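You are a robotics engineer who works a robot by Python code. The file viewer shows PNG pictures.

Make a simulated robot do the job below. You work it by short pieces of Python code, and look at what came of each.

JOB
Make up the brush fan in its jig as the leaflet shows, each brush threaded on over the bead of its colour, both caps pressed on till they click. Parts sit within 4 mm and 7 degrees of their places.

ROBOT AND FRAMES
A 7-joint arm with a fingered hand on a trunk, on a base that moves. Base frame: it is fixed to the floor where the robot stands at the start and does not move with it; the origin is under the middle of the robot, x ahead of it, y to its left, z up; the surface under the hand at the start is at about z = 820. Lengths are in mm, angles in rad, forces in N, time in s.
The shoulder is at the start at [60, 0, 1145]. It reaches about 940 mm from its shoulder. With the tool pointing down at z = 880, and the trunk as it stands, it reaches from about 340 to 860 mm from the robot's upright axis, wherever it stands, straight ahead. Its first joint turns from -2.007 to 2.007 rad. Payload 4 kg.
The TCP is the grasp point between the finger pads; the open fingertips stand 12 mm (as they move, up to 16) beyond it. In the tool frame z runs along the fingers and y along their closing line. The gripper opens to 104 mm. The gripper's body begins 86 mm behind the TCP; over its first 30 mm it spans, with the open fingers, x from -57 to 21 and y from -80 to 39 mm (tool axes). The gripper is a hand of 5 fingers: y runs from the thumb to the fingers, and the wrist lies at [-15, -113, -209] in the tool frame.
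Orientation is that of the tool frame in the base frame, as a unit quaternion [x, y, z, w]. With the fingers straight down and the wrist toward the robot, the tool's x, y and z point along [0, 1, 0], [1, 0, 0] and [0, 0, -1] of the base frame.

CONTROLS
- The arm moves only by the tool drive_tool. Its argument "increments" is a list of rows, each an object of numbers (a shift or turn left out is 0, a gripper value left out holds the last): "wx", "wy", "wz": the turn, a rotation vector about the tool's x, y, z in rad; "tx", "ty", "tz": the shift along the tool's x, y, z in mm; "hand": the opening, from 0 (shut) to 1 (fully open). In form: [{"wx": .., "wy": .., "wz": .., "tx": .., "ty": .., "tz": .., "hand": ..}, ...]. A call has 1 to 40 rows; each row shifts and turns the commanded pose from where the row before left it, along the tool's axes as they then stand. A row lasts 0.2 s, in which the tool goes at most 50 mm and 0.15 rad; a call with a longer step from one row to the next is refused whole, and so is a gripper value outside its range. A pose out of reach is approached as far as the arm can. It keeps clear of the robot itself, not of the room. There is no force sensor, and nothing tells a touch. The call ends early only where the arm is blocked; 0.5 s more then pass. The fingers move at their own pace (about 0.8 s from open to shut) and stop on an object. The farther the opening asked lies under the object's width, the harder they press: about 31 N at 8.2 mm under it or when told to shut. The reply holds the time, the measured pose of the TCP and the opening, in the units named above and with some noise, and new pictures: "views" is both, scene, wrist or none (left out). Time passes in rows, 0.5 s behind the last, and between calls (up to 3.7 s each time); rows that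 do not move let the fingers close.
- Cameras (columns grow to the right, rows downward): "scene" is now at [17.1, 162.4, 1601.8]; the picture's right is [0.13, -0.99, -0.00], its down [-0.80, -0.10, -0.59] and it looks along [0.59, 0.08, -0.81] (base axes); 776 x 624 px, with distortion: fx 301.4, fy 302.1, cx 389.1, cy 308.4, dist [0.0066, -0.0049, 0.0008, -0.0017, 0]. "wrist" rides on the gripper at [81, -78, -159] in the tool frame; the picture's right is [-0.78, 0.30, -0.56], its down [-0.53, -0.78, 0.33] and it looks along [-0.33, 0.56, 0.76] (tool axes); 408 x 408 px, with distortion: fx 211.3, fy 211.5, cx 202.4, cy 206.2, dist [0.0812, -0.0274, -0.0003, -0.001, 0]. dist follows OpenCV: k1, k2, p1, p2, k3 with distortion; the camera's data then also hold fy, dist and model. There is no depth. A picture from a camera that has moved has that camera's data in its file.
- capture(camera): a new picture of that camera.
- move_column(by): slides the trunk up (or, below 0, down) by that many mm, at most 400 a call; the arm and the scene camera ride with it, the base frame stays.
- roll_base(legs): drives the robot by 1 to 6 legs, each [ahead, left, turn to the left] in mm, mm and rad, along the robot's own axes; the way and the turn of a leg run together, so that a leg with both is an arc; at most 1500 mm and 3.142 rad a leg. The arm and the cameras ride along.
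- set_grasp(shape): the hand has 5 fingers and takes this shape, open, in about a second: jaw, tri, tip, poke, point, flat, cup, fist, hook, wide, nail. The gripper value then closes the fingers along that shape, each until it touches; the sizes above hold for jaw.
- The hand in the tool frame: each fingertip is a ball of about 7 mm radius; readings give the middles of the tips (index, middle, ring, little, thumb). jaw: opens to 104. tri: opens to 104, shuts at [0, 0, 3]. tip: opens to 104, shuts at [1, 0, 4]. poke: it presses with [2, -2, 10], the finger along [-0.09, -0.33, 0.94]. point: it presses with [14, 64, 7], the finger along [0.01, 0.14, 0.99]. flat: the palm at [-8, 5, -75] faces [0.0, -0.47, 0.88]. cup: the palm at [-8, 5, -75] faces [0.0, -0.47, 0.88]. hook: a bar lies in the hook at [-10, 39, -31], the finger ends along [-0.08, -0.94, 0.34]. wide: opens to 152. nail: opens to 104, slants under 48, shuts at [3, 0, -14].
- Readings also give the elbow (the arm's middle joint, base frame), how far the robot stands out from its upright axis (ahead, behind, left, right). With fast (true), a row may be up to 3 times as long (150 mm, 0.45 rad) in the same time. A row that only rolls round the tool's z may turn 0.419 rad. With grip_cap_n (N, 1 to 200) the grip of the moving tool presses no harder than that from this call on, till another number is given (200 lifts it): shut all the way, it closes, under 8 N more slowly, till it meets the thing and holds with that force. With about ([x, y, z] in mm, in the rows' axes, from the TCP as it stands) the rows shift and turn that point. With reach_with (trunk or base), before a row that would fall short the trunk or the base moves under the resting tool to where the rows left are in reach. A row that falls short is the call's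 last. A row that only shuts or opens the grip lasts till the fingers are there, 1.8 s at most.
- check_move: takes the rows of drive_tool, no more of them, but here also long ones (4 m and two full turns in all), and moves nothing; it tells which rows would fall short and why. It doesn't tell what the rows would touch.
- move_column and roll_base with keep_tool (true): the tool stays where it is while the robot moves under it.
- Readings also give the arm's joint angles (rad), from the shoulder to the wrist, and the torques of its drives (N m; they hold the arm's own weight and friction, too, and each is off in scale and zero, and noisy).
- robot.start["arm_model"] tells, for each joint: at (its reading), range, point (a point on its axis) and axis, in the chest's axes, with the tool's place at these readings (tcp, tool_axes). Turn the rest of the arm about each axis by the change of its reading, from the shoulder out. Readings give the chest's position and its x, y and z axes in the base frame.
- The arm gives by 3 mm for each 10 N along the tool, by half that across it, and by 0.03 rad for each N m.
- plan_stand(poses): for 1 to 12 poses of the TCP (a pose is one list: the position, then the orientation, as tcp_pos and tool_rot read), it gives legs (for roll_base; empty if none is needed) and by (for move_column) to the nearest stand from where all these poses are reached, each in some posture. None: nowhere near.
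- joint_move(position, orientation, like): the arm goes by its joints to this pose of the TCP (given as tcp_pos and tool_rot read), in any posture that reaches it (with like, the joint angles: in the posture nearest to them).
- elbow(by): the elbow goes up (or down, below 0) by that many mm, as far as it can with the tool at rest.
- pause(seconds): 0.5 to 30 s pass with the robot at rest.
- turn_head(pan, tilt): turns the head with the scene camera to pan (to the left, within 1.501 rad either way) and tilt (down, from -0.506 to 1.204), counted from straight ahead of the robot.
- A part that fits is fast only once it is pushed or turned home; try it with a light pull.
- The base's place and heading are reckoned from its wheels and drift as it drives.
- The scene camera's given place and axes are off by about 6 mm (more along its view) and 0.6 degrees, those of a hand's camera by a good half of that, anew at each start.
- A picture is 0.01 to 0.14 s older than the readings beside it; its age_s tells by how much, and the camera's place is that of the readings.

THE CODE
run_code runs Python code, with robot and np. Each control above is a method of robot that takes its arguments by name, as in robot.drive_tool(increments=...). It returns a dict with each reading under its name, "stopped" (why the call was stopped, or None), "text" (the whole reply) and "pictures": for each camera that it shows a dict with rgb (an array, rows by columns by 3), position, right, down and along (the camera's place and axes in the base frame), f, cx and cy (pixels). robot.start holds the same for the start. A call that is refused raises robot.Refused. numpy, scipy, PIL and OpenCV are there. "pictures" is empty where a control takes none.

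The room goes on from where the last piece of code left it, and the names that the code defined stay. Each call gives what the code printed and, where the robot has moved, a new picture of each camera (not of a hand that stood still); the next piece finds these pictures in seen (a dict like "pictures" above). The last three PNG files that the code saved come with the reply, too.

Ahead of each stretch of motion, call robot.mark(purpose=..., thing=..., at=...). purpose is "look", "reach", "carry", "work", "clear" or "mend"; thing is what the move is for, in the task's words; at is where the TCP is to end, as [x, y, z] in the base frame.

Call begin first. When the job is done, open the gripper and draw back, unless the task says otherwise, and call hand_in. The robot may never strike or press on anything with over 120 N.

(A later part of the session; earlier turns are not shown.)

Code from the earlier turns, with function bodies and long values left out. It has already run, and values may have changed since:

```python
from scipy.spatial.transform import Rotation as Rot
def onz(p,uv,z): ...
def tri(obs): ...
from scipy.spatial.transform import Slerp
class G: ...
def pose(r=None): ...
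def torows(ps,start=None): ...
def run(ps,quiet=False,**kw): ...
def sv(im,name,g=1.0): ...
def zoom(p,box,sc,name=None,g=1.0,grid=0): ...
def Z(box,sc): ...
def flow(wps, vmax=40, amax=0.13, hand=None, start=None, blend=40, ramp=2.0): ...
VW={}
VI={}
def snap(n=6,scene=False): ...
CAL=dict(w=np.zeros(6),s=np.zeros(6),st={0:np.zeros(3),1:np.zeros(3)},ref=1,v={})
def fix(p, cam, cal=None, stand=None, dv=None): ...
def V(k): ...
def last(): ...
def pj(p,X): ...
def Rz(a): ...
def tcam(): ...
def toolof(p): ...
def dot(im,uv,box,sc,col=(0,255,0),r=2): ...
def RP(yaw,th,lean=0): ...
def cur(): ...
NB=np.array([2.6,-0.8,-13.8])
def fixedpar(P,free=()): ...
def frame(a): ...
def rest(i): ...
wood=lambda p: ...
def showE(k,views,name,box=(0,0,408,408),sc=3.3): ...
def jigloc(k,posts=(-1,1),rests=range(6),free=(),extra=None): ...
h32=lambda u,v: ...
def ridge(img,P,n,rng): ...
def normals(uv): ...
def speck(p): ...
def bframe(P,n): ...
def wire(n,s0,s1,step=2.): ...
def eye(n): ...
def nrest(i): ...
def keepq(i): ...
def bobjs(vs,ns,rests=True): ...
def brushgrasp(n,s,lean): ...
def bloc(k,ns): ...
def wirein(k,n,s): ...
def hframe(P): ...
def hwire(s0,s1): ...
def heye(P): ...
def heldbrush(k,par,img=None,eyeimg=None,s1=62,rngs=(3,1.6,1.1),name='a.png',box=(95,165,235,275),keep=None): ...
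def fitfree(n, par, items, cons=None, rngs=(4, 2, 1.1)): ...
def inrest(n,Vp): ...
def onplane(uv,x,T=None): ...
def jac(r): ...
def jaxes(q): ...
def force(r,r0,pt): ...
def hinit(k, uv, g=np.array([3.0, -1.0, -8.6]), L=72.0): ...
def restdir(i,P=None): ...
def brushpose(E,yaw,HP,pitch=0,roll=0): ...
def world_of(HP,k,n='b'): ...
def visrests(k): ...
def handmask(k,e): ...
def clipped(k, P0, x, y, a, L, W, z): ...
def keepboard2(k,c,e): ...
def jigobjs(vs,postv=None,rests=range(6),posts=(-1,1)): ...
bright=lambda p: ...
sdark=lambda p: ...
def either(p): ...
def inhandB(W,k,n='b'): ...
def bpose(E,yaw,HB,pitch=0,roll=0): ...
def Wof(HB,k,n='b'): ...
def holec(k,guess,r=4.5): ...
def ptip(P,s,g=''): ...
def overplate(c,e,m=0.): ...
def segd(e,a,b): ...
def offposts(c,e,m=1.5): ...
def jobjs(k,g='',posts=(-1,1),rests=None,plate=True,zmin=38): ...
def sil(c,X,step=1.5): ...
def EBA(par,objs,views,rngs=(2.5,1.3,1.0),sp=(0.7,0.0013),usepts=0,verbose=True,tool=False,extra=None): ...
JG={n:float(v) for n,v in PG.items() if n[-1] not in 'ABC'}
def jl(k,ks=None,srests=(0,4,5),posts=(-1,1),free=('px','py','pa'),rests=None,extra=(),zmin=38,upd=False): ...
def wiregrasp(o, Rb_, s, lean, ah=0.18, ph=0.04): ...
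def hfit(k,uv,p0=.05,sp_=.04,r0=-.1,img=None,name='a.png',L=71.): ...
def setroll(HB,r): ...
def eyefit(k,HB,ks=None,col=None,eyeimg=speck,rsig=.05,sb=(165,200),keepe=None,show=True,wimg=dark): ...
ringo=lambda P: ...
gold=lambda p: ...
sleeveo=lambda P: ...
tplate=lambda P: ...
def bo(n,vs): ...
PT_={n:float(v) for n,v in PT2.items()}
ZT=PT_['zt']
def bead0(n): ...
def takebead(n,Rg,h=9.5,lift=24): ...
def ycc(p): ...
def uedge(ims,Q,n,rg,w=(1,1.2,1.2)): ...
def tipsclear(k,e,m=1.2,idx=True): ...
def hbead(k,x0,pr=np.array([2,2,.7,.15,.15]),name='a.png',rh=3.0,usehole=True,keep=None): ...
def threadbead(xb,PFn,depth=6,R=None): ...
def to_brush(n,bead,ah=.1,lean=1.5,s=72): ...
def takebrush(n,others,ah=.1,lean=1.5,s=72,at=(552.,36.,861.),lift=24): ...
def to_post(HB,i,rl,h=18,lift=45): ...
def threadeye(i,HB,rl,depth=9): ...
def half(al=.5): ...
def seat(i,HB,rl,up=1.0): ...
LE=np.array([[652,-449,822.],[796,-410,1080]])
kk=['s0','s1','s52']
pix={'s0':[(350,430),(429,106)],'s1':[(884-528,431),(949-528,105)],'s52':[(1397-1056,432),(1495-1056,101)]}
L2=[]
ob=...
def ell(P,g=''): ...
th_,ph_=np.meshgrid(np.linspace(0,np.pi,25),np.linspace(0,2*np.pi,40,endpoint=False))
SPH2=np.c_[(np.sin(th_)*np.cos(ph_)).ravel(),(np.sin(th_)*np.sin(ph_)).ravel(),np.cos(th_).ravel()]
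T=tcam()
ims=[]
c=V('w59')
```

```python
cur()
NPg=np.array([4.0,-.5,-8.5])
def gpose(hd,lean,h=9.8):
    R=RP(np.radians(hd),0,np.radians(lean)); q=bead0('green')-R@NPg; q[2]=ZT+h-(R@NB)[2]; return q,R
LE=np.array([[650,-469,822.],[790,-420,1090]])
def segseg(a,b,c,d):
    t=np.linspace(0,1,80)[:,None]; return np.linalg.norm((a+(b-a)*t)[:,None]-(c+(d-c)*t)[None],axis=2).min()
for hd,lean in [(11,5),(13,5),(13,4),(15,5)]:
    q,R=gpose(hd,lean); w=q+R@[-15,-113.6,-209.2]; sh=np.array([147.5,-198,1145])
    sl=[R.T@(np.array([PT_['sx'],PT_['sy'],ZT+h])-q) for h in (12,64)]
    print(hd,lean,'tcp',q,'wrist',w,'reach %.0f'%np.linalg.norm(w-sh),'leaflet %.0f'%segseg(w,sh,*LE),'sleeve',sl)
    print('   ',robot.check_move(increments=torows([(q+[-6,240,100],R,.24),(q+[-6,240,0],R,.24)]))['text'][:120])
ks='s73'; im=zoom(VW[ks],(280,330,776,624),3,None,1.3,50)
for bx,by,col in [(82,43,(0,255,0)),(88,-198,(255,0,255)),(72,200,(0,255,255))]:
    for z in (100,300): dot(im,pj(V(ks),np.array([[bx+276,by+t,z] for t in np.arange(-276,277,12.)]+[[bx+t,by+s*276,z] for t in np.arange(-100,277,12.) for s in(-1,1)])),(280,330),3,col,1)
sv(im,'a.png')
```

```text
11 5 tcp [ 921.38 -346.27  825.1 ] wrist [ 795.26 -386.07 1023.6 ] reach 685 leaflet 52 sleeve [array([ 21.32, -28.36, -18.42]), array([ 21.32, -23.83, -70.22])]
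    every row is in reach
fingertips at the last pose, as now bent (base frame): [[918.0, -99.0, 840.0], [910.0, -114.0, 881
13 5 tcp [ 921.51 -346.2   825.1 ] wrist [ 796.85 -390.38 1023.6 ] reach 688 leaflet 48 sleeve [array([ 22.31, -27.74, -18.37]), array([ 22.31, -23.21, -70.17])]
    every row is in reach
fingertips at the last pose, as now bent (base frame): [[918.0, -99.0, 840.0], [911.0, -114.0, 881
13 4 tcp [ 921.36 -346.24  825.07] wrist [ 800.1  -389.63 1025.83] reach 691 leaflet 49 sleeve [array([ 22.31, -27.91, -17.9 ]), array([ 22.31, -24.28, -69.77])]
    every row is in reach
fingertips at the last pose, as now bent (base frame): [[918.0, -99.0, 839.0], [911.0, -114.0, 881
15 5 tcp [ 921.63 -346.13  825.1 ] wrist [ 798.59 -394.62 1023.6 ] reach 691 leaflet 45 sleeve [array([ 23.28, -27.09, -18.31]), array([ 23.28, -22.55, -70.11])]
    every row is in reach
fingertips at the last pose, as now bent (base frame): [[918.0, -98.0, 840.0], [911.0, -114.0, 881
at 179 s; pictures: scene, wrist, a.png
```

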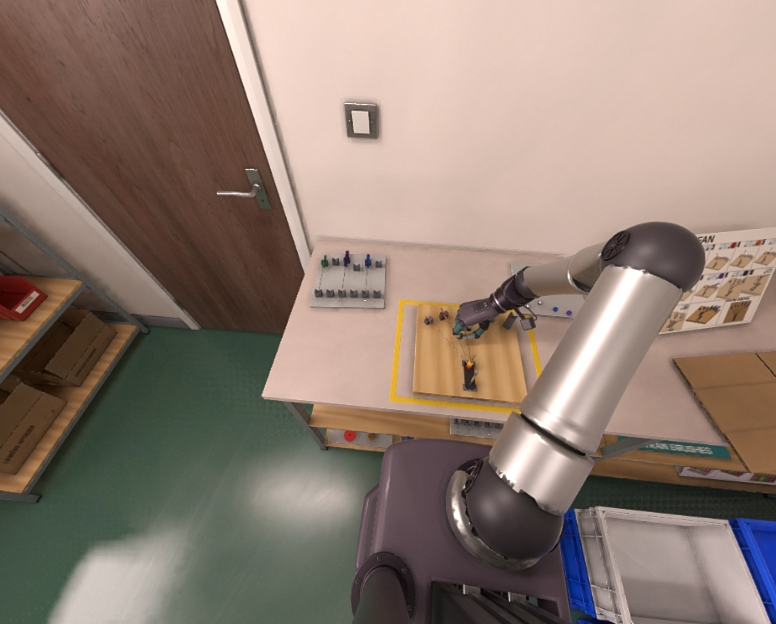

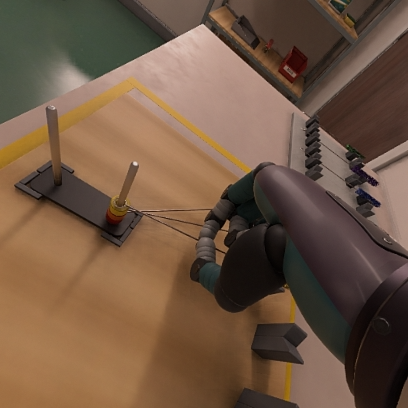

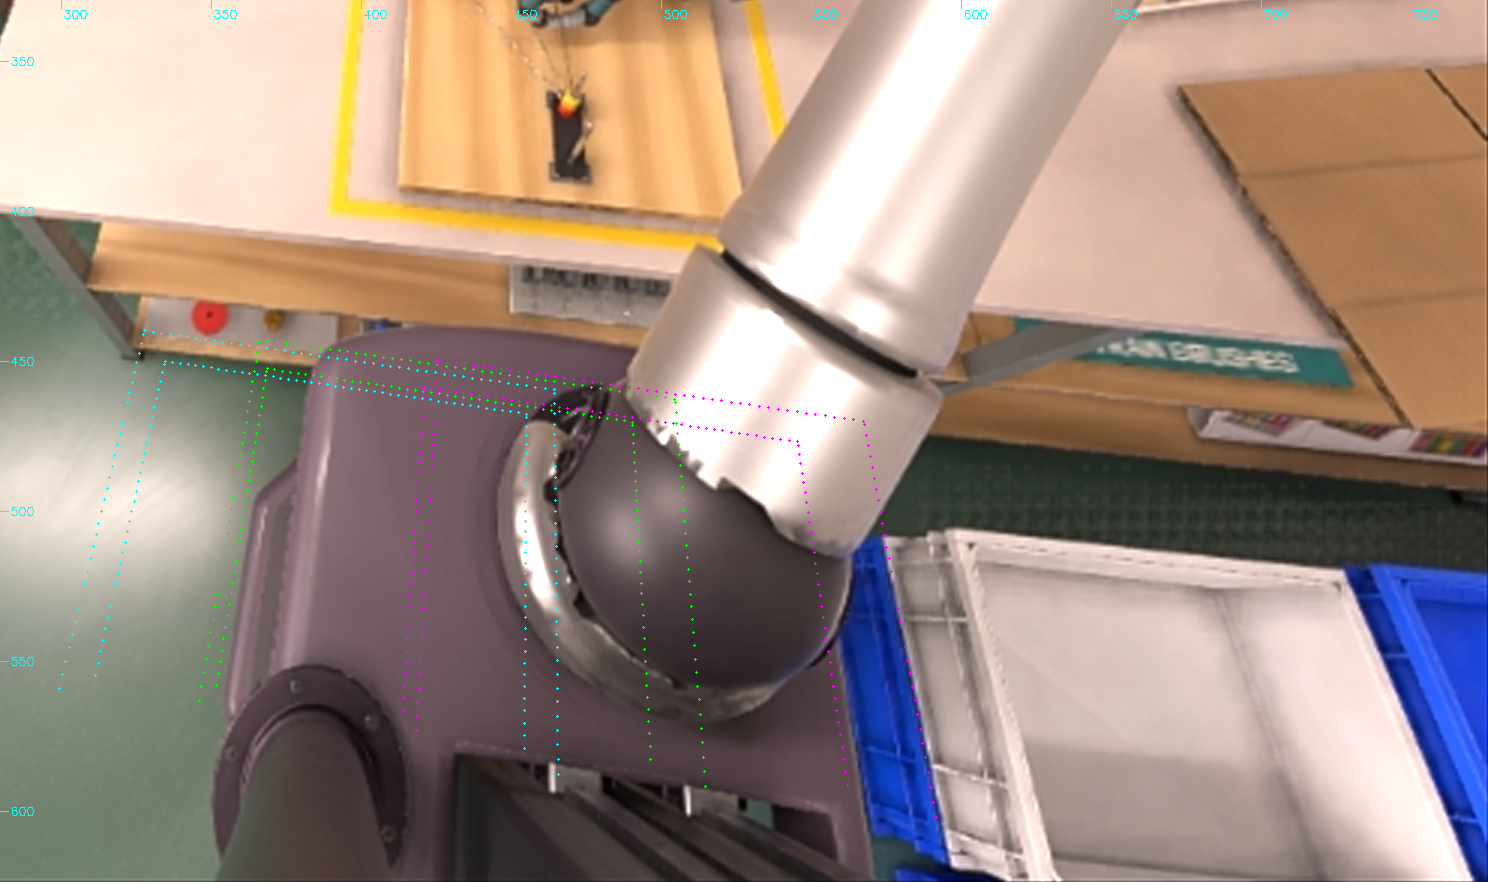

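```python
half(.8); p0=G.cp-[0,0,.8]; R0_=G.cR.copy()
robot.mark(purpose='clear',thing='yellow brush',at=[float(v) for v in p0+[35,-10,85]])
qg,Rg=gpose(12,5); Rm=Slerp([0,1],Rot.from_matrix([R0_,Rg]))
run([(p0,R0_,0.),(p0,R0_,0.2)]+flow([(p0+[0,0,45],R0_,.2),(p0+[40,-10,88],Rm(.25).as_matrix(),.24)],vmax=30,blend=20,start=(p0,R0_)),quiet=True)
snap(n=4,scene=True); zoom(VW['s'+last()[1:]],(400,275,530,400),10,'b.png',1.2,10)
robot.mark(purpose='reach',thing='green bead',at=[float(v) for v in qg])
pb=pose()[0]; r=robot.roll_base(legs=[[6,-240,0]]); G.last=r; print(r['text'])
G.stand=3; CAL['st'][3]=CAL['st'][2].copy(); G.cp,G.cR=pose(r)
snap(n=6,scene=True); k=last(); zoom(VW['s'+k[1:]],(0,0,776,624),2,'a.png',1.1,50)
```

```text
view w74
clock: 184.6
tcp_pos: [600.9, -219.9, 951.4]
tool_rot: [0.114, 0.992, 0.032, -0.044]
finger_gap: 24.8
shape: nail
fingertips: [[2.0, 19.5, -13.0], [-9.5, -2.7, -46.8], [-25.3, -7.1, -56.5], [-36.2, -8.4, -62.3], [1.8, -20.9, -15.1]]
joint angles: [0.527, 0.763, 0.307, 1.634, 0.586, 0.993, -1.979]
joint torques: [0.04, -24.96, 1.86, -4.23, 0.67, 0.49, -0.01]
elbow: [357.1, -325.7, 1399.0]
trunk travel left (down, up): [-725.0, 265.0]
robot x, y, heading: [88.6, -205.1, 0.001]
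stands out: [586.0, 276.0, 276.0, 276.0]
chest position: [88.7, -204.2, 1145.7]
chest axes: [[1.0, 0.0008, -0.0016], [-0.0008, 1.0, 0.0001], [0.0016, -0.0001, 1.0]]
head pan, tilt: [0.131, 0.937]
view w75
at 185 s; pictures: scene, wrist, b.png, a.png
```

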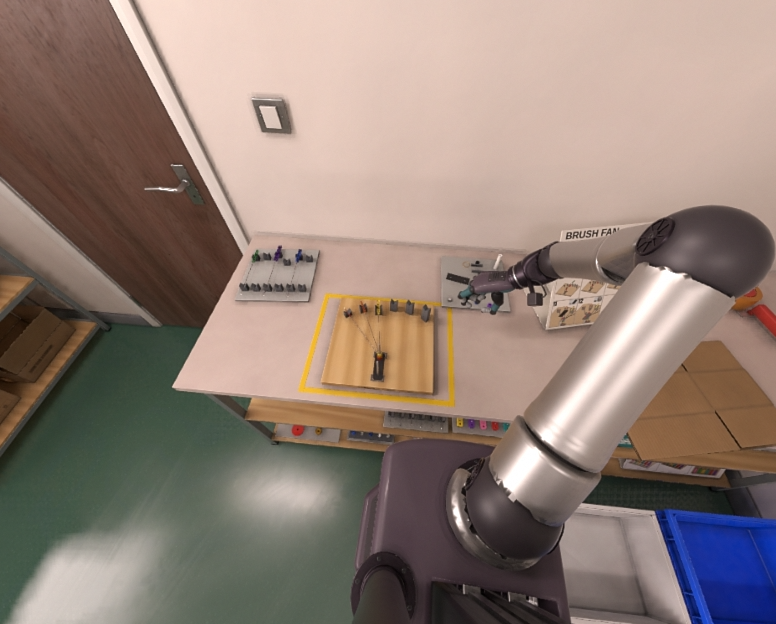

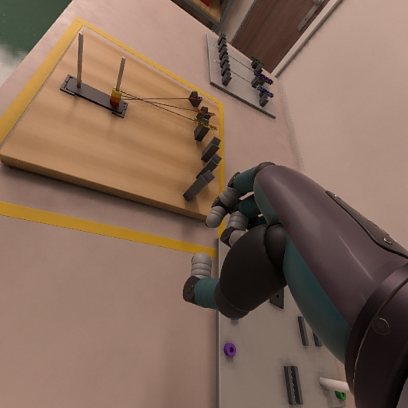

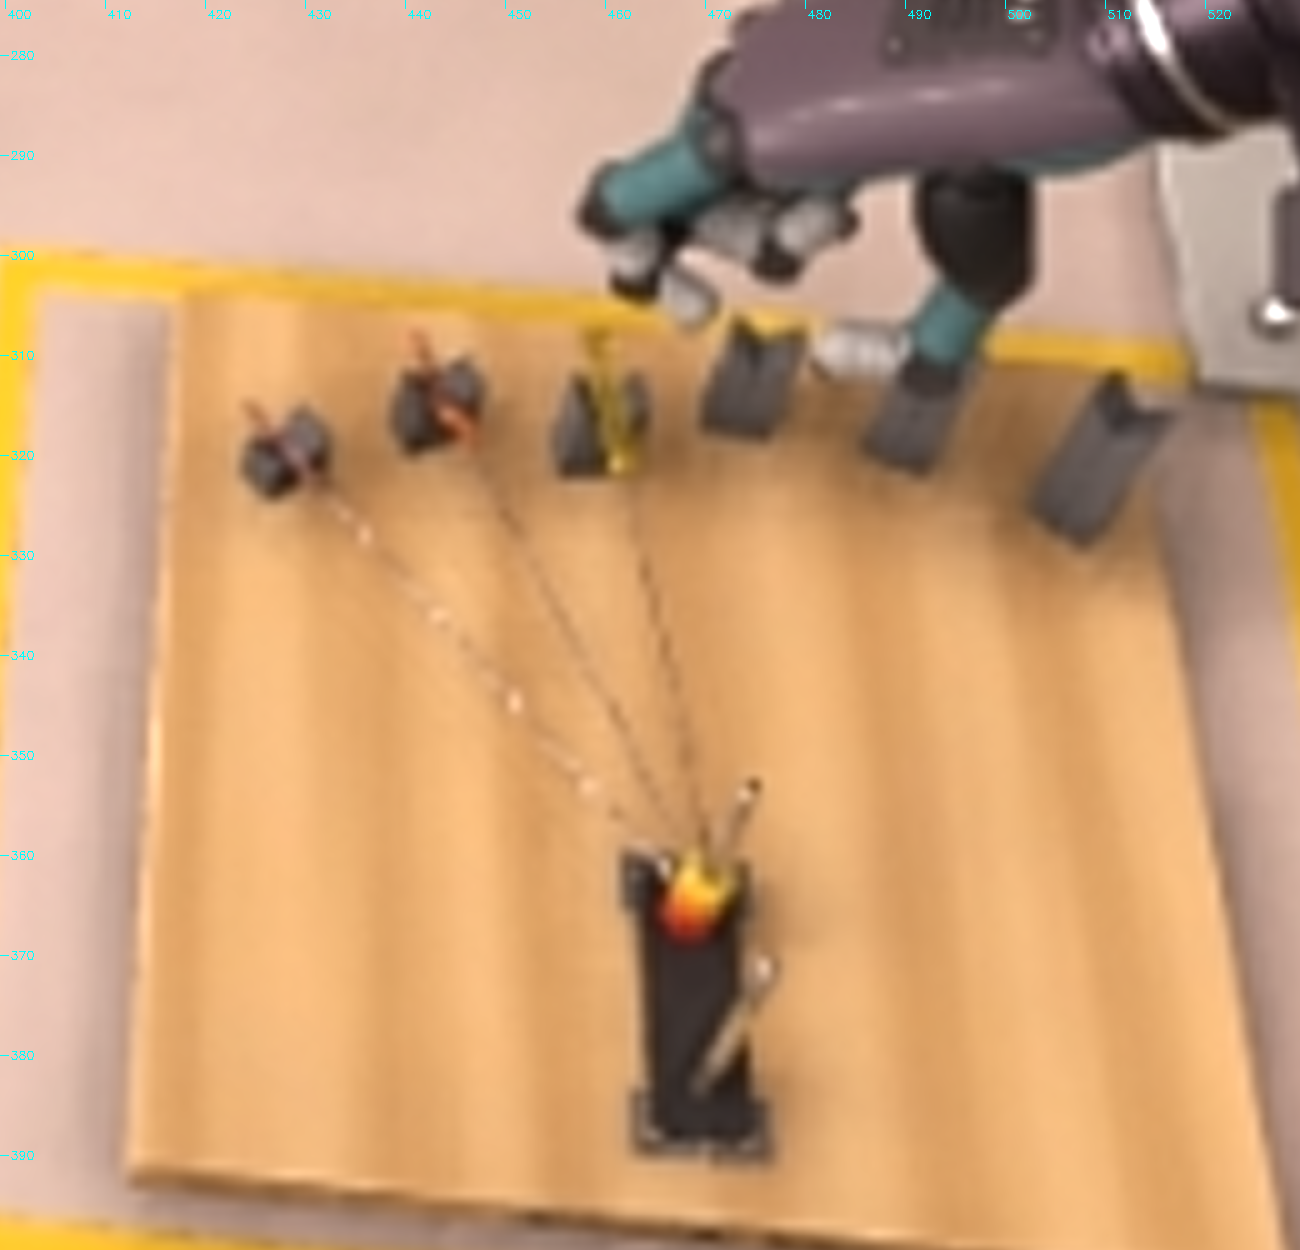

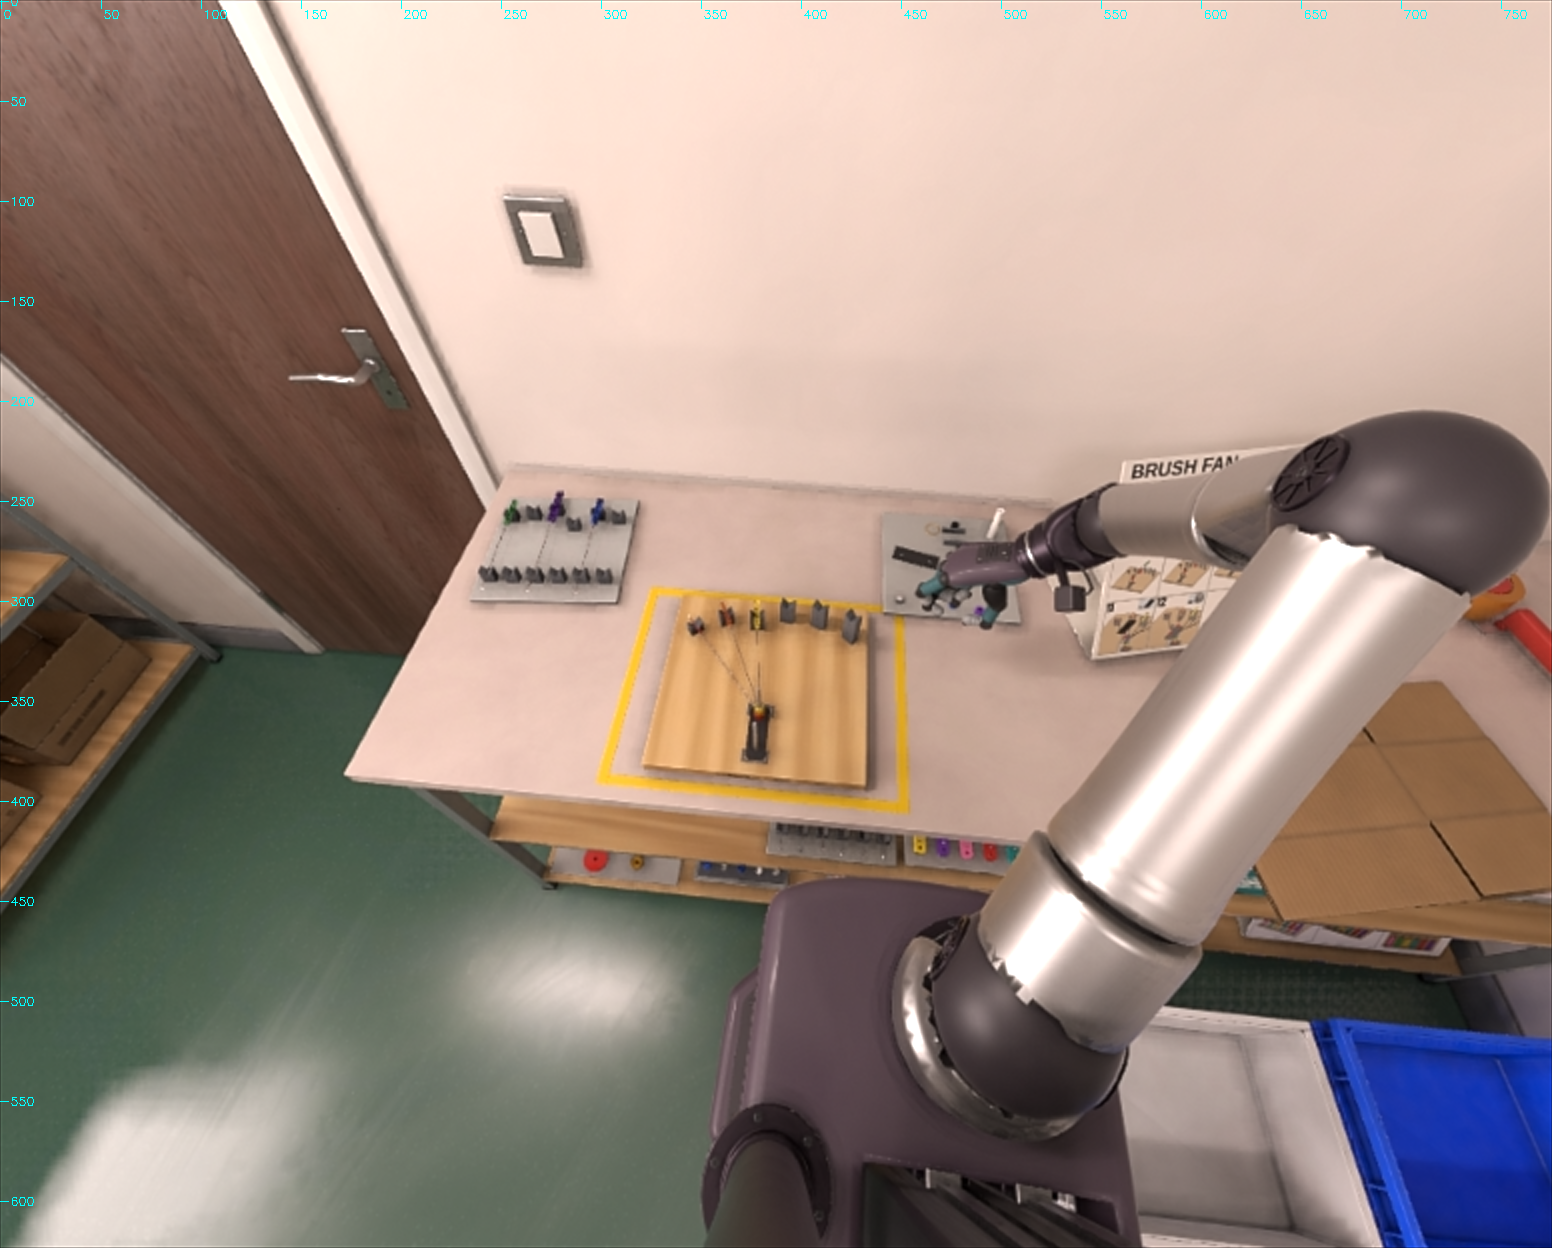

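```python
def newstand(k,objs,ks=None,sobjs=None):
    vs=[k]+([ks] if ks else []); st=VI[k]['stand']
    for it in range(2):
        for q in vs: CAL['v'].pop(q,None)
        EBA(fixedpar({**JG,**PT_,'bias':0}),objs+(sobjs or []),vs,rngs=(5,3,1.6,1.1) if it==0 else (2,1.2),sp=(5,.005) if it==0 else (3,.003),verbose=False)
        est=[]
        for q in vs:
            dv=CAL['v'][q]; o=fix(VW[q],q[0],stand=st)['position']; est.append(np.r_[dv[:2]-(Rz(dv[5])@o-o)[:2],dv[5]]); print(q,'dv',dv*[1,1,1,1e3,1e3,1e3])
        d=np.mean(est,0); CAL['st'][st]=CAL['st'][st]+d
    for q in vs: CAL['v'].pop(q,None)
    EBA(fixedpar({**JG,**PT_,'bias':0}),objs+(sobjs or []),vs,rngs=(2,1.2),sp=(.9,.0015),verbose=True); print('stand',CAL['st'][st]*[1,1,1e3])
k='w75'; ks='s75'
newstand(k,jobjs(k,zmin=30,rests=[4,5])+[bo('purple',[k])],ks,jobjs(ks,rests=range(6),posts=()))
showE(k,[k,ks],'a.png',(0,0,408,408),3)
box=(525,215,585,340); zoom(VW[ks],box,10,'b.png',1,5)
```

```text
w75 dv [-0.02 -1.27  1.42 -0.8   1.92 -2.31]
s75 dv [-1.7   2.52 -3.93 -0.54 -2.83 -2.36]
w75 dv [ 0.96 -1.36  1.4  -0.78  1.51 -0.16]
s75 dv [-0.1   1.21 -3.42 -0.23 -1.46 -0.04]
{} rms 0.758548474430101
w75 dv [ 0.3  -1.3   1.35 -0.6   0.87 -0.3 ] [ 599.   -220.74  951.95]
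s75 dv [ 0.15  0.47 -1.79  0.34  0.07  0.55] 
stand [-0.96  0.47 -3.51]
at 185 s; pictures: a.png, b.png
```

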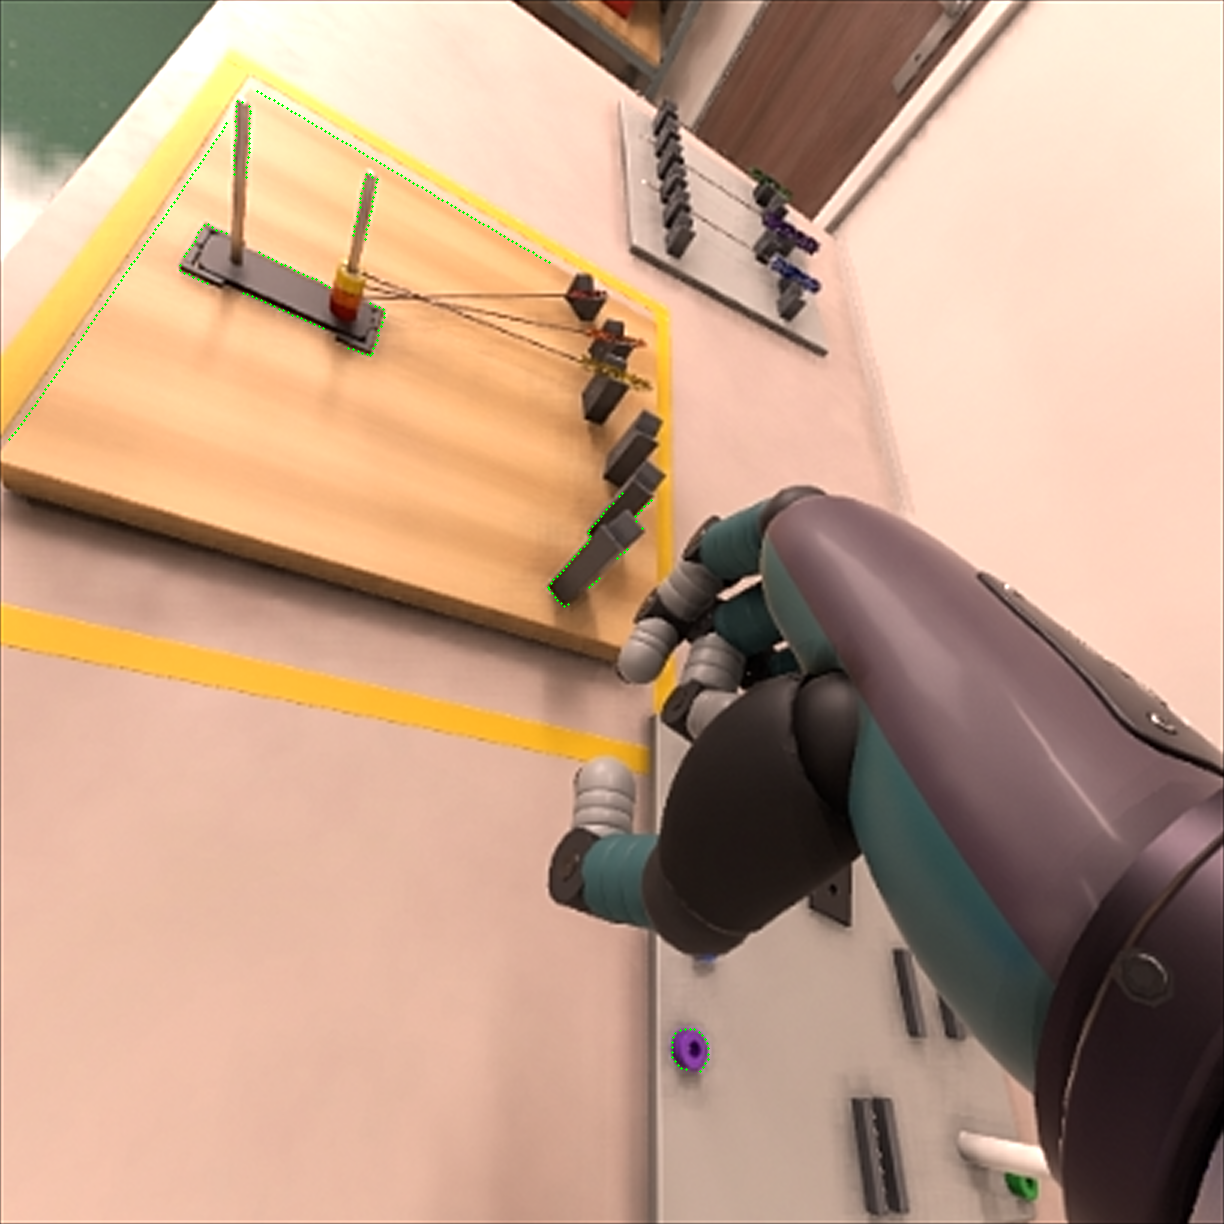

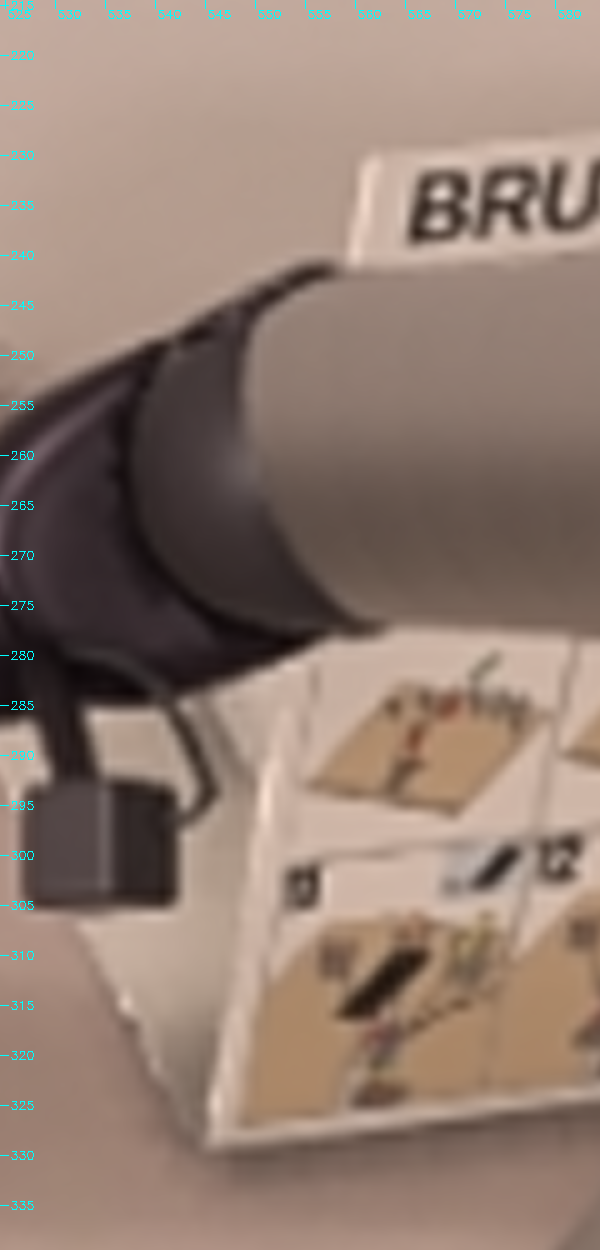

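```python
sv(zoom(VW['s75'],(300,150,620,420),4.5,None,1.2,20),'a.png')
sv(zoom(VW['w75'],(0,0,408,408),3,None,1.5,20),'b.png')
print(G.last['text'])
```

```text
clock: 184.6
tcp_pos: [600.9, -219.9, 951.4]
tool_rot: [0.114, 0.992, 0.032, -0.044]
finger_gap: 24.8
shape: nail
fingertips: [[2.0, 19.5, -13.0], [-9.5, -2.7, -46.8], [-25.3, -7.1, -56.5], [-36.2, -8.4, -62.3], [1.8, -20.9, -15.1]]
joint angles: [0.527, 0.763, 0.307, 1.634, 0.586, 0.993, -1.979]
joint torques: [0.04, -24.96, 1.86, -4.23, 0.67, 0.49, -0.01]
elbow: [357.1, -325.7, 1399.0]
trunk travel left (down, up): [-725.0, 265.0]
robot x, y, heading: [88.6, -205.1, 0.001]
stands out: [586.0, 276.0, 276.0, 276.0]
chest position: [88.7, -204.2, 1145.7]
chest axes: [[1.0, 0.0008, -0.0016], [-0.0008, 1.0, 0.0001], [0.0016, -0.0001, 1.0]]
head pan, tilt: [0.131, 0.937]
at 185 s; pictures: a.png, b.png
```

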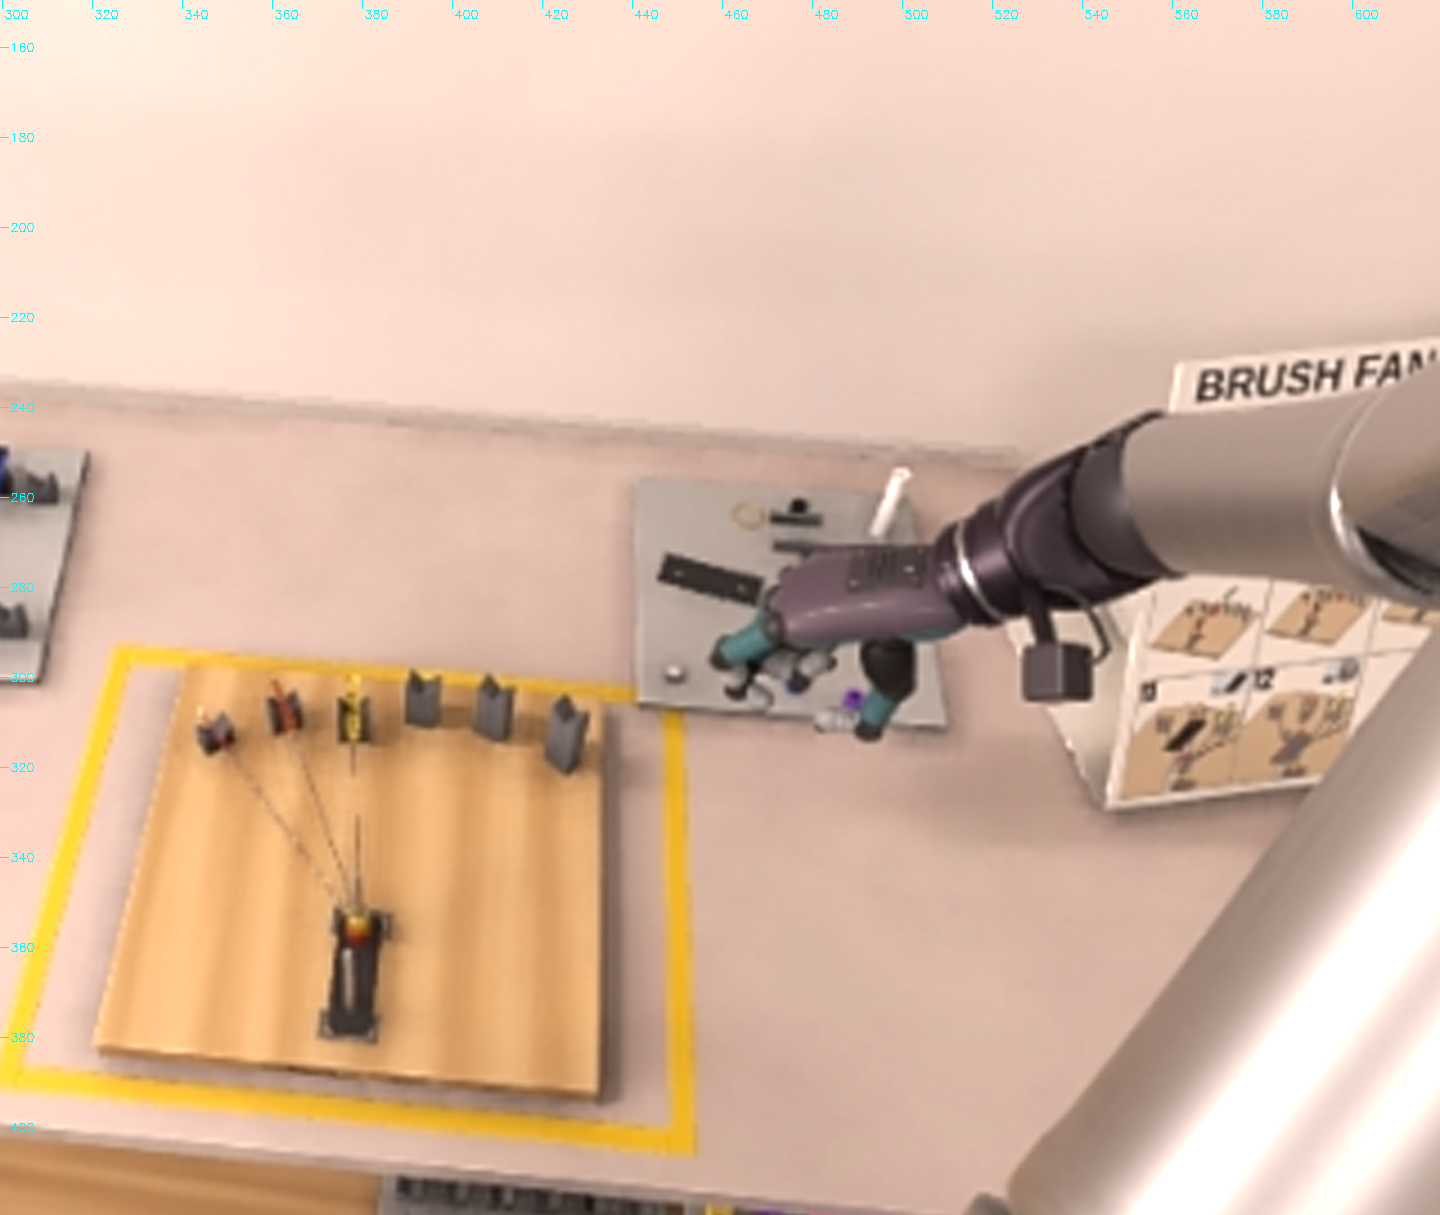

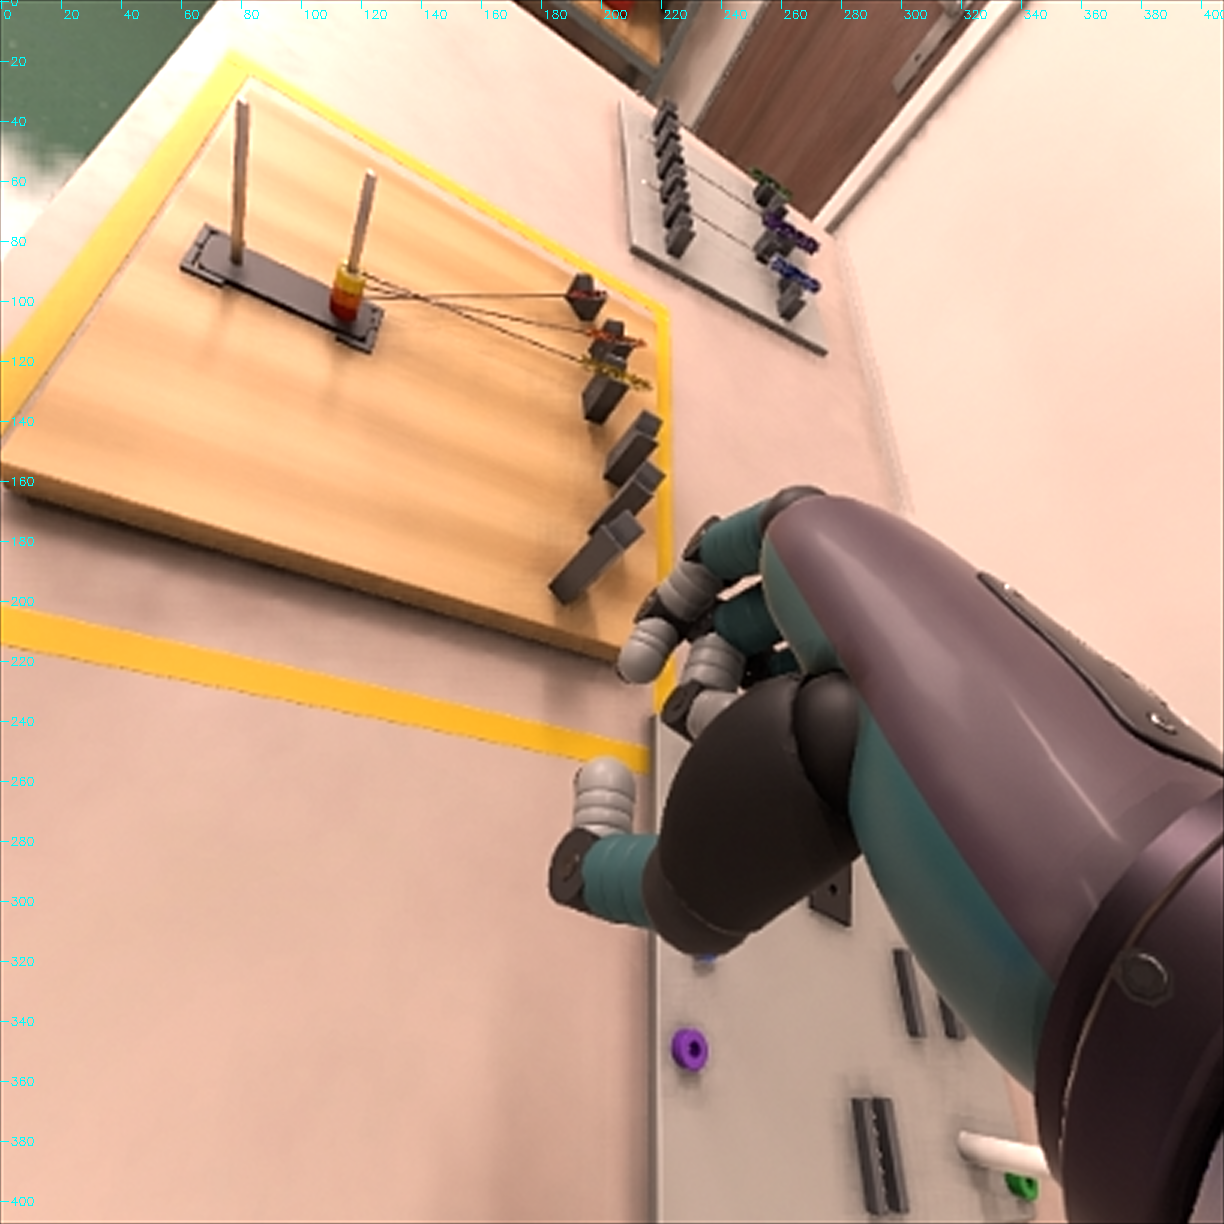

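```python
print(LE)
ks_=[k for k in VW if k[0]=='s']
print([(k,VI[k]['stand']) for k in ks_])
ims=[]
for k in ['s75',ks_[0],ks_[-2]]:
    c=V(k); U=pj(c,LE)
    box=(int(U[1][0])-30,int(U[1][1])-30,int(U[1][0])+30,int(U[1][1])+30); a=zoom(VW[k],box,8,None,1.0,10); dot(a,U,box,8,r=3)
    box=(int(U[0][0])-30,int(U[0][1])-30,int(U[0][0])+30,int(U[0][1])+30); b=zoom(VW[k],box,8,None,1.0,10); dot(b,U,box,8,r=3)
    ims.append(np.vstack([a,b])); print(k,U,c['position'])
sv(np.hstack(ims),'a.png')
```

```text
[[ 650. -469.  822.]
 [ 790. -420. 1090.]]
[('s0', 0), ('s1', 1), ('s4', 1), ('s12', 2), ('s13', 2), ('s14', 2), ('s19', 2), ('s24', 2), ('s29', 2), ('s32', 2), ('s33', 2), ('s34', 2), ('s37', 2), ('s38', 2), ('s42', 2), ('s43', 2), ('s44', 2), ('s45', 2), ('s46', 2), ('s47', 2), ('s48', 2), ('s50', 2), ('s52', 2), ('s55', 2), ('s56', 2), ('s57', 2), ('s58', 2), ('s59', 2), ('s61', 2), ('s63', 2), ('s66', 2), ('s70', 2), ('s71', 2), ('s72', 2), ('s73', 2), ('s74', 2), ('s75', 3)]
s75 [[545.84 329.71]
 [560.97 229.14]] [ 102.4   -47.24 1610.91]
s0 [[606.45 314.97]
 [630.59 216.53]] [  14.08  155.11 1612.7 ]
s74 [[628.9  338.2 ]
 [658.38 237.41]] [  96.16  198.93 1612.6 ]
at 185 s; pictures: a.png
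```

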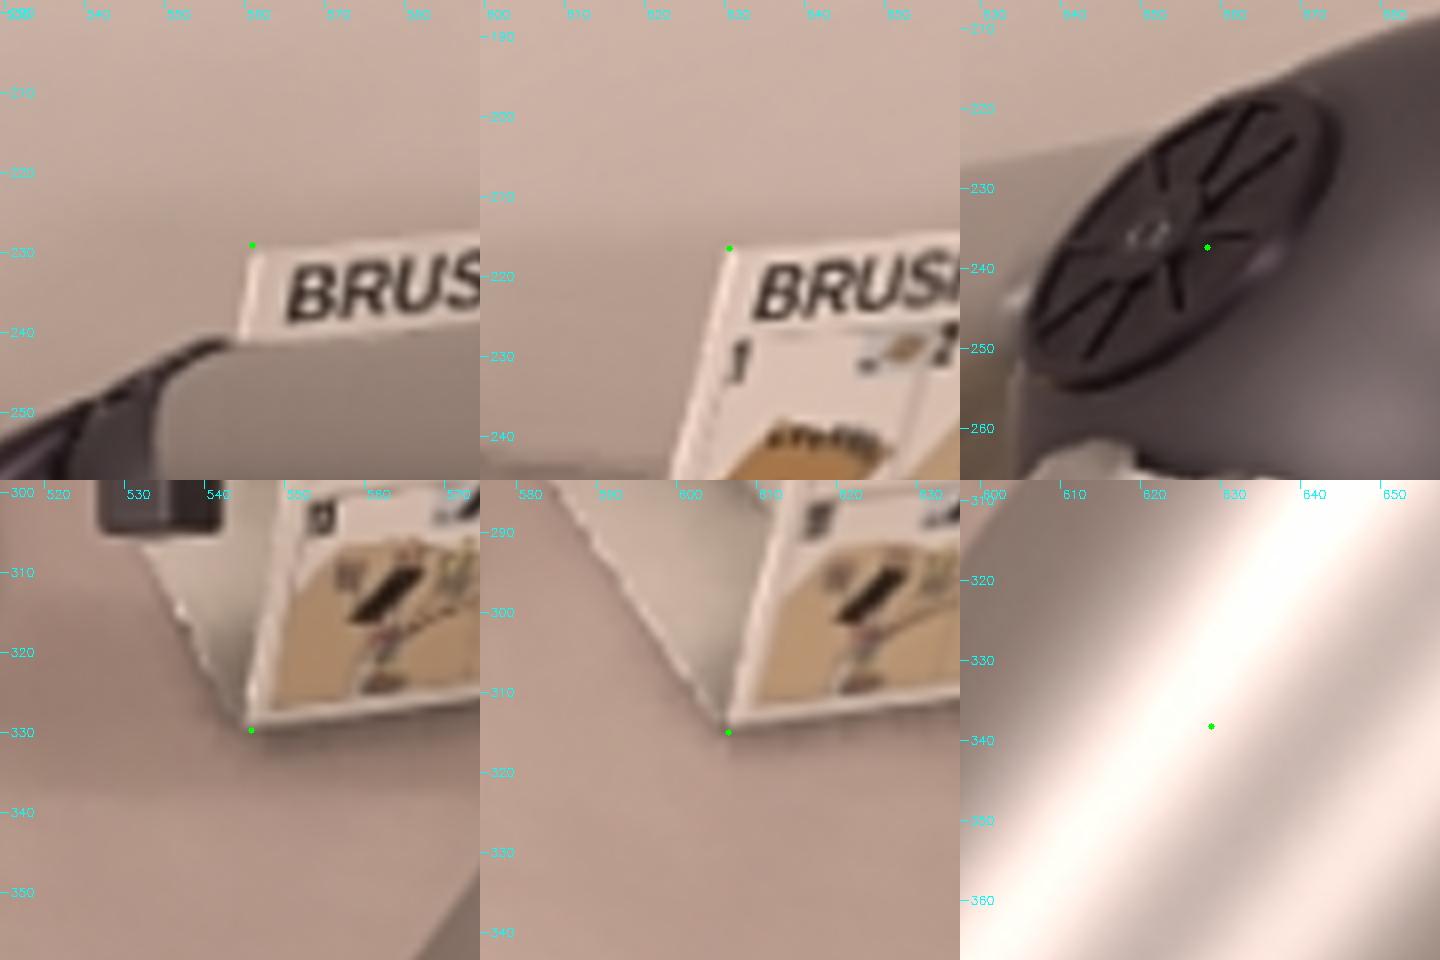

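```python
P_,A_,p,R=jaxes(G.last['joint angles']); print(P_,p)
Wr=p+R@[-15,-113,-209]; El=np.array(G.last['elbow']); print(Wr,El,np.linalg.norm(Wr-El))
c=V('s75'); box=(440,200,700,340); a=zoom(VW['s75'],box,6,None,1.1,20)
for t,rad in [(0,40),(.1,35),(.2,35),(.35,35),(.5,35)]:
    X=Wr+(El-Wr)*t; u=(El-Wr)/np.linalg.norm(El-Wr); v=np.cross(u,X-c['position']); v/=np.linalg.norm(v)
    dot(a,pj(c,[X,X+v*rad,X-v*rad]),box,6,r=3)
sv(a,'a.png')
Sh=np.array([148.6,-205,1145.7])
for hd,lean,pit,h in [(12,5,0,0),(12,5,0,35),(12,5,0,70),(12,5,7,35),(12,5,15,70),(12,0,0,0),(12,0,7,35),(12,0,15,70)]:
    R=RP(np.radians(hd),np.radians(pit),np.radians(lean)); q=bead0('green')+[0,0,h]-R@NPg; W=q+R@[-15,-113,-209]
    print(hd,lean,pit,h,W,'reach %.0f'%np.linalg.norm(W-Sh),'clear',segseg(W,Sh+(W-Sh)*.5+[0,-20,70],LE[0],LE[1]))
```

```text
[[  59.5     0.3   -99.9 ]
 [  59.42    0.28    0.1 ]
 [ 122.14  -36.17   76.04]
 [ 268.39 -121.28  253.26]
 [ 347.73 -128.38  174.57]
 [ 516.32 -143.5     7.3 ]
 [ 521.51  -98.43  -46.07]] [ 510.78  -14.45 -193.23]
[ 516.46 -143.      7.07] [ 357.1 -325.7 1399. ] 1412.8874553403182
12 5 0 0 [ 796.64 -388.1  1022.91] reach 685 clear 47.49378371803016
12 5 0 35 [ 796.64 -388.1  1057.91] reach 679 clear 39.36048310391775
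12 5 0 70 [ 796.64 -388.1  1092.91] reach 675 clear 32.709866831313015
12 5 7 35 [ 791.46 -364.08 1058.73] reach 668 clear 61.46623842713343
12 5 15 70 [ 785.88 -336.68 1091.  ] reach 653 clear 83.43265394708855
12 0 0 0 [ 813.31 -384.56 1033.48] reach 698 clear 50.1883830477563
12 0 7 35 [ 808.2  -360.52 1069.3 ] reach 682 clear 64.11234454429393
12 0 15 70 [ 802.39 -333.17 1101.56] reach 668 clear 88.47172800591365
at 185 s; pictures: a.png
```

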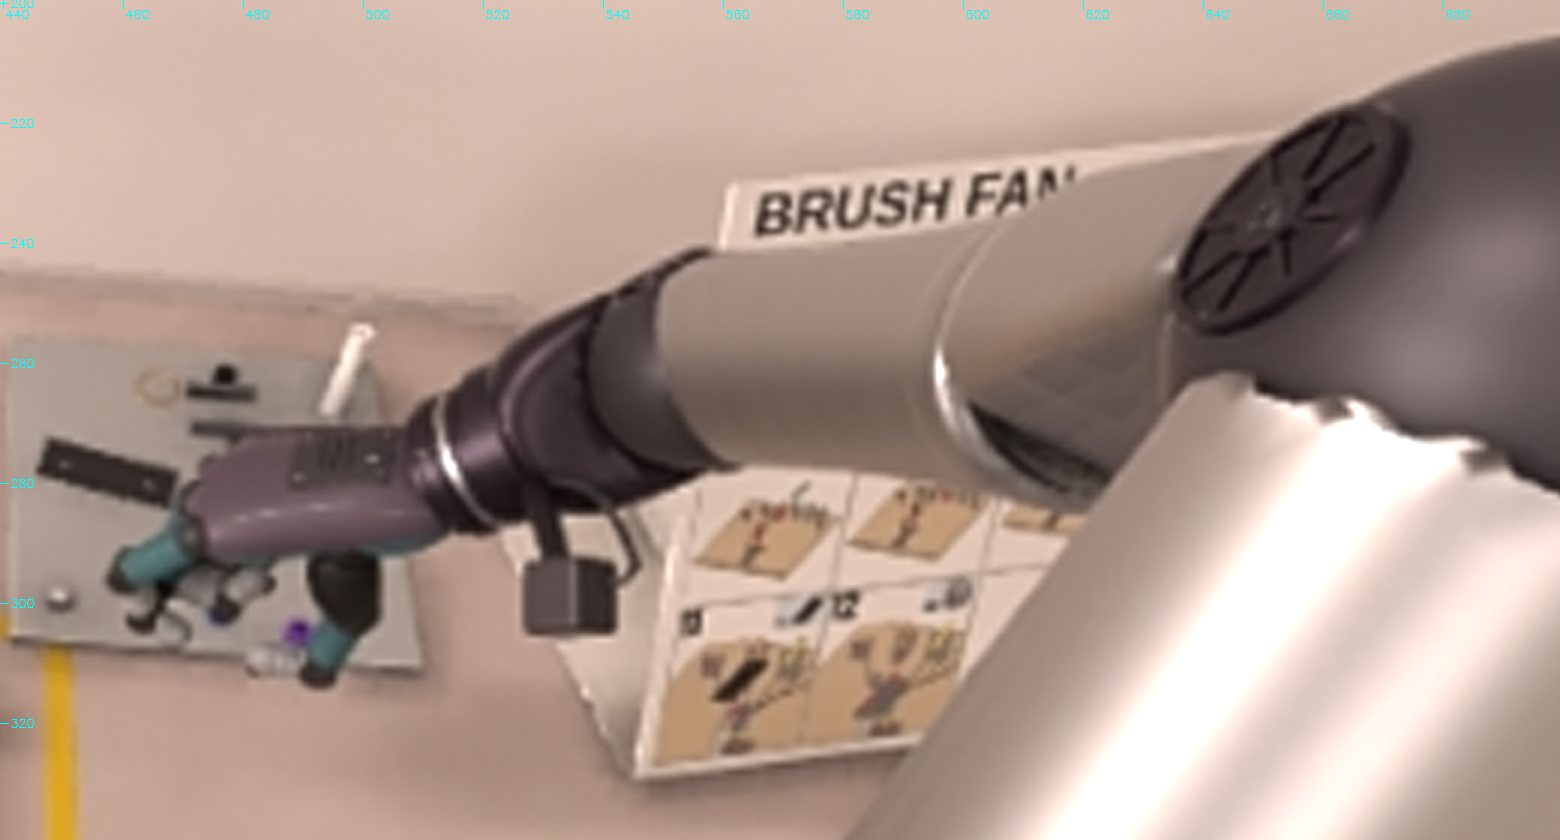

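```python
ch=np.array(G.last['chest position']); Wr=P_[5]+ch; El=P_[3]+ch
c=V('s75'); box=(440,200,700,340); a=zoom(VW['s75'],box,6,None,1.1,20)
for t,rad in [(0,40),(.1,35),(.2,35),(.35,35),(.5,35)]:
    X=Wr+(El-Wr)*t; u=(El-Wr)/np.linalg.norm(El-Wr); v=np.cross(u,X-c['position']); v/=np.linalg.norm(v)
    dot(a,pj(c,[X,X+v*rad,X-v*rad]),box,6,r=3)
sv(a,'a.png')
print('wall base',onz(c,[[500,249.5],[440,246],[380,242]],820))
Lu_=np.linalg.norm(P_[3]-P_[1]); Lf_=np.linalg.norm(P_[5]-P_[3]); print(Lu_,Lf_)
def elb(W,sw):
    d=np.linalg.norm(W-Sh); u=(W-Sh)/d; a=(Lu_**2-Lf_**2+d*d)/(2*d); r=np.sqrt(max(Lu_**2-a*a,0)); up=np.array([0,0,1.])-u*u[2]; up/=np.linalg.norm(up); rt=np.cross(u,up)
    return Sh+u*a+r*(up*np.cos(sw)+rt*np.sin(sw))
print([ (sw,elb(Wr,sw)) for sw in (0,.1,.2)])
TH=[(np.array([2.3,-21.4,-14.8])*(1-t)+np.array([2,-45,-27.])*t,8+2*t) for t in np.linspace(0,1,6)]+[(np.array([2,-45,-27.])*(1-t)+np.array([-3,-35,-52.])*t,10+2*t) for t in np.linspace(0,1,5)]+[(np.array([-6,-27,-63.]),17),(np.array([-8,-35,-80.]),19)]
def slclear(q,R):
    o=[]
    for c_,r_ in TH:
        X=q+R@c_; d=np.hypot(X[0]-PT_['sx'],X[1]-PT_['sy'])-6; dz=X[2]-(ZT+65); o.append((np.hypot(max(d,0),dz) if dz>0 else d)-r_)
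    return min(o)
def gp2(h,pit,sh=0,hd=12,lean=5):
    R=RP(np.radians(hd),np.radians(pit),np.radians(lean)); R0_=RP(np.radians(hd),0,np.radians(lean)); q0,_=gpose(hd,lean)
    return q0+R0_@NPg-R@NPg+[0,0,h]-R0_[:,0]*sh,R
def lclear(q,R,sw=.5):
    W=q+R@[-15,-113,-209]; return segseg(W,elb(W,sw),LE[0],LE[1])
for a_ in [(0,0,0),(8,.5,1),(16,1.5,2),(30,4,4),(50,7,4),(72,10,4)]:
    q,R=gp2(*a_); print(a_,q,'sleeve %.1f'%slclear(q,R),'leaflet',[round(lclear(q,R,s)) for s in (0,.3,.6)])
```

```text
wall base [[ 993.86 -359.67  820.  ]
 [ 982.26 -134.1   820.  ]
 [ 973.23   95.25  820.  ]]
350.05029532036644 349.938880398087
[(0, array([ 373.17, -275.21, 1404.88])), (0.1, array([ 365.57, -299.57, 1403.61])), (0.2, array([ 358.09, -323.69, 1399.79]))]
(0, 0, 0) [ 921.44 -346.24  825.1 ] sleeve 5.0 leaflet [49, 47, 46]
(8, 0.5, 1) [ 921.66 -347.29  833.13] sleeve 5.5 leaflet [47, 46, 45]
(16, 1.5, 2) [ 921.9  -348.41  841.21] sleeve 6.7 leaflet [47, 46, 45]
(30, 4, 4) [ 922.37 -350.73  855.4 ] sleeve 8.2 leaflet [50, 49, 48]
(50, 7, 4) [ 922.44 -351.15  875.65] sleeve 7.6 leaflet [54, 54, 54]
(72, 10, 4) [ 922.5  -351.55  897.92] sleeve 15.8 leaflet [63, 63, 63]
at 185 s; pictures: a.png
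```

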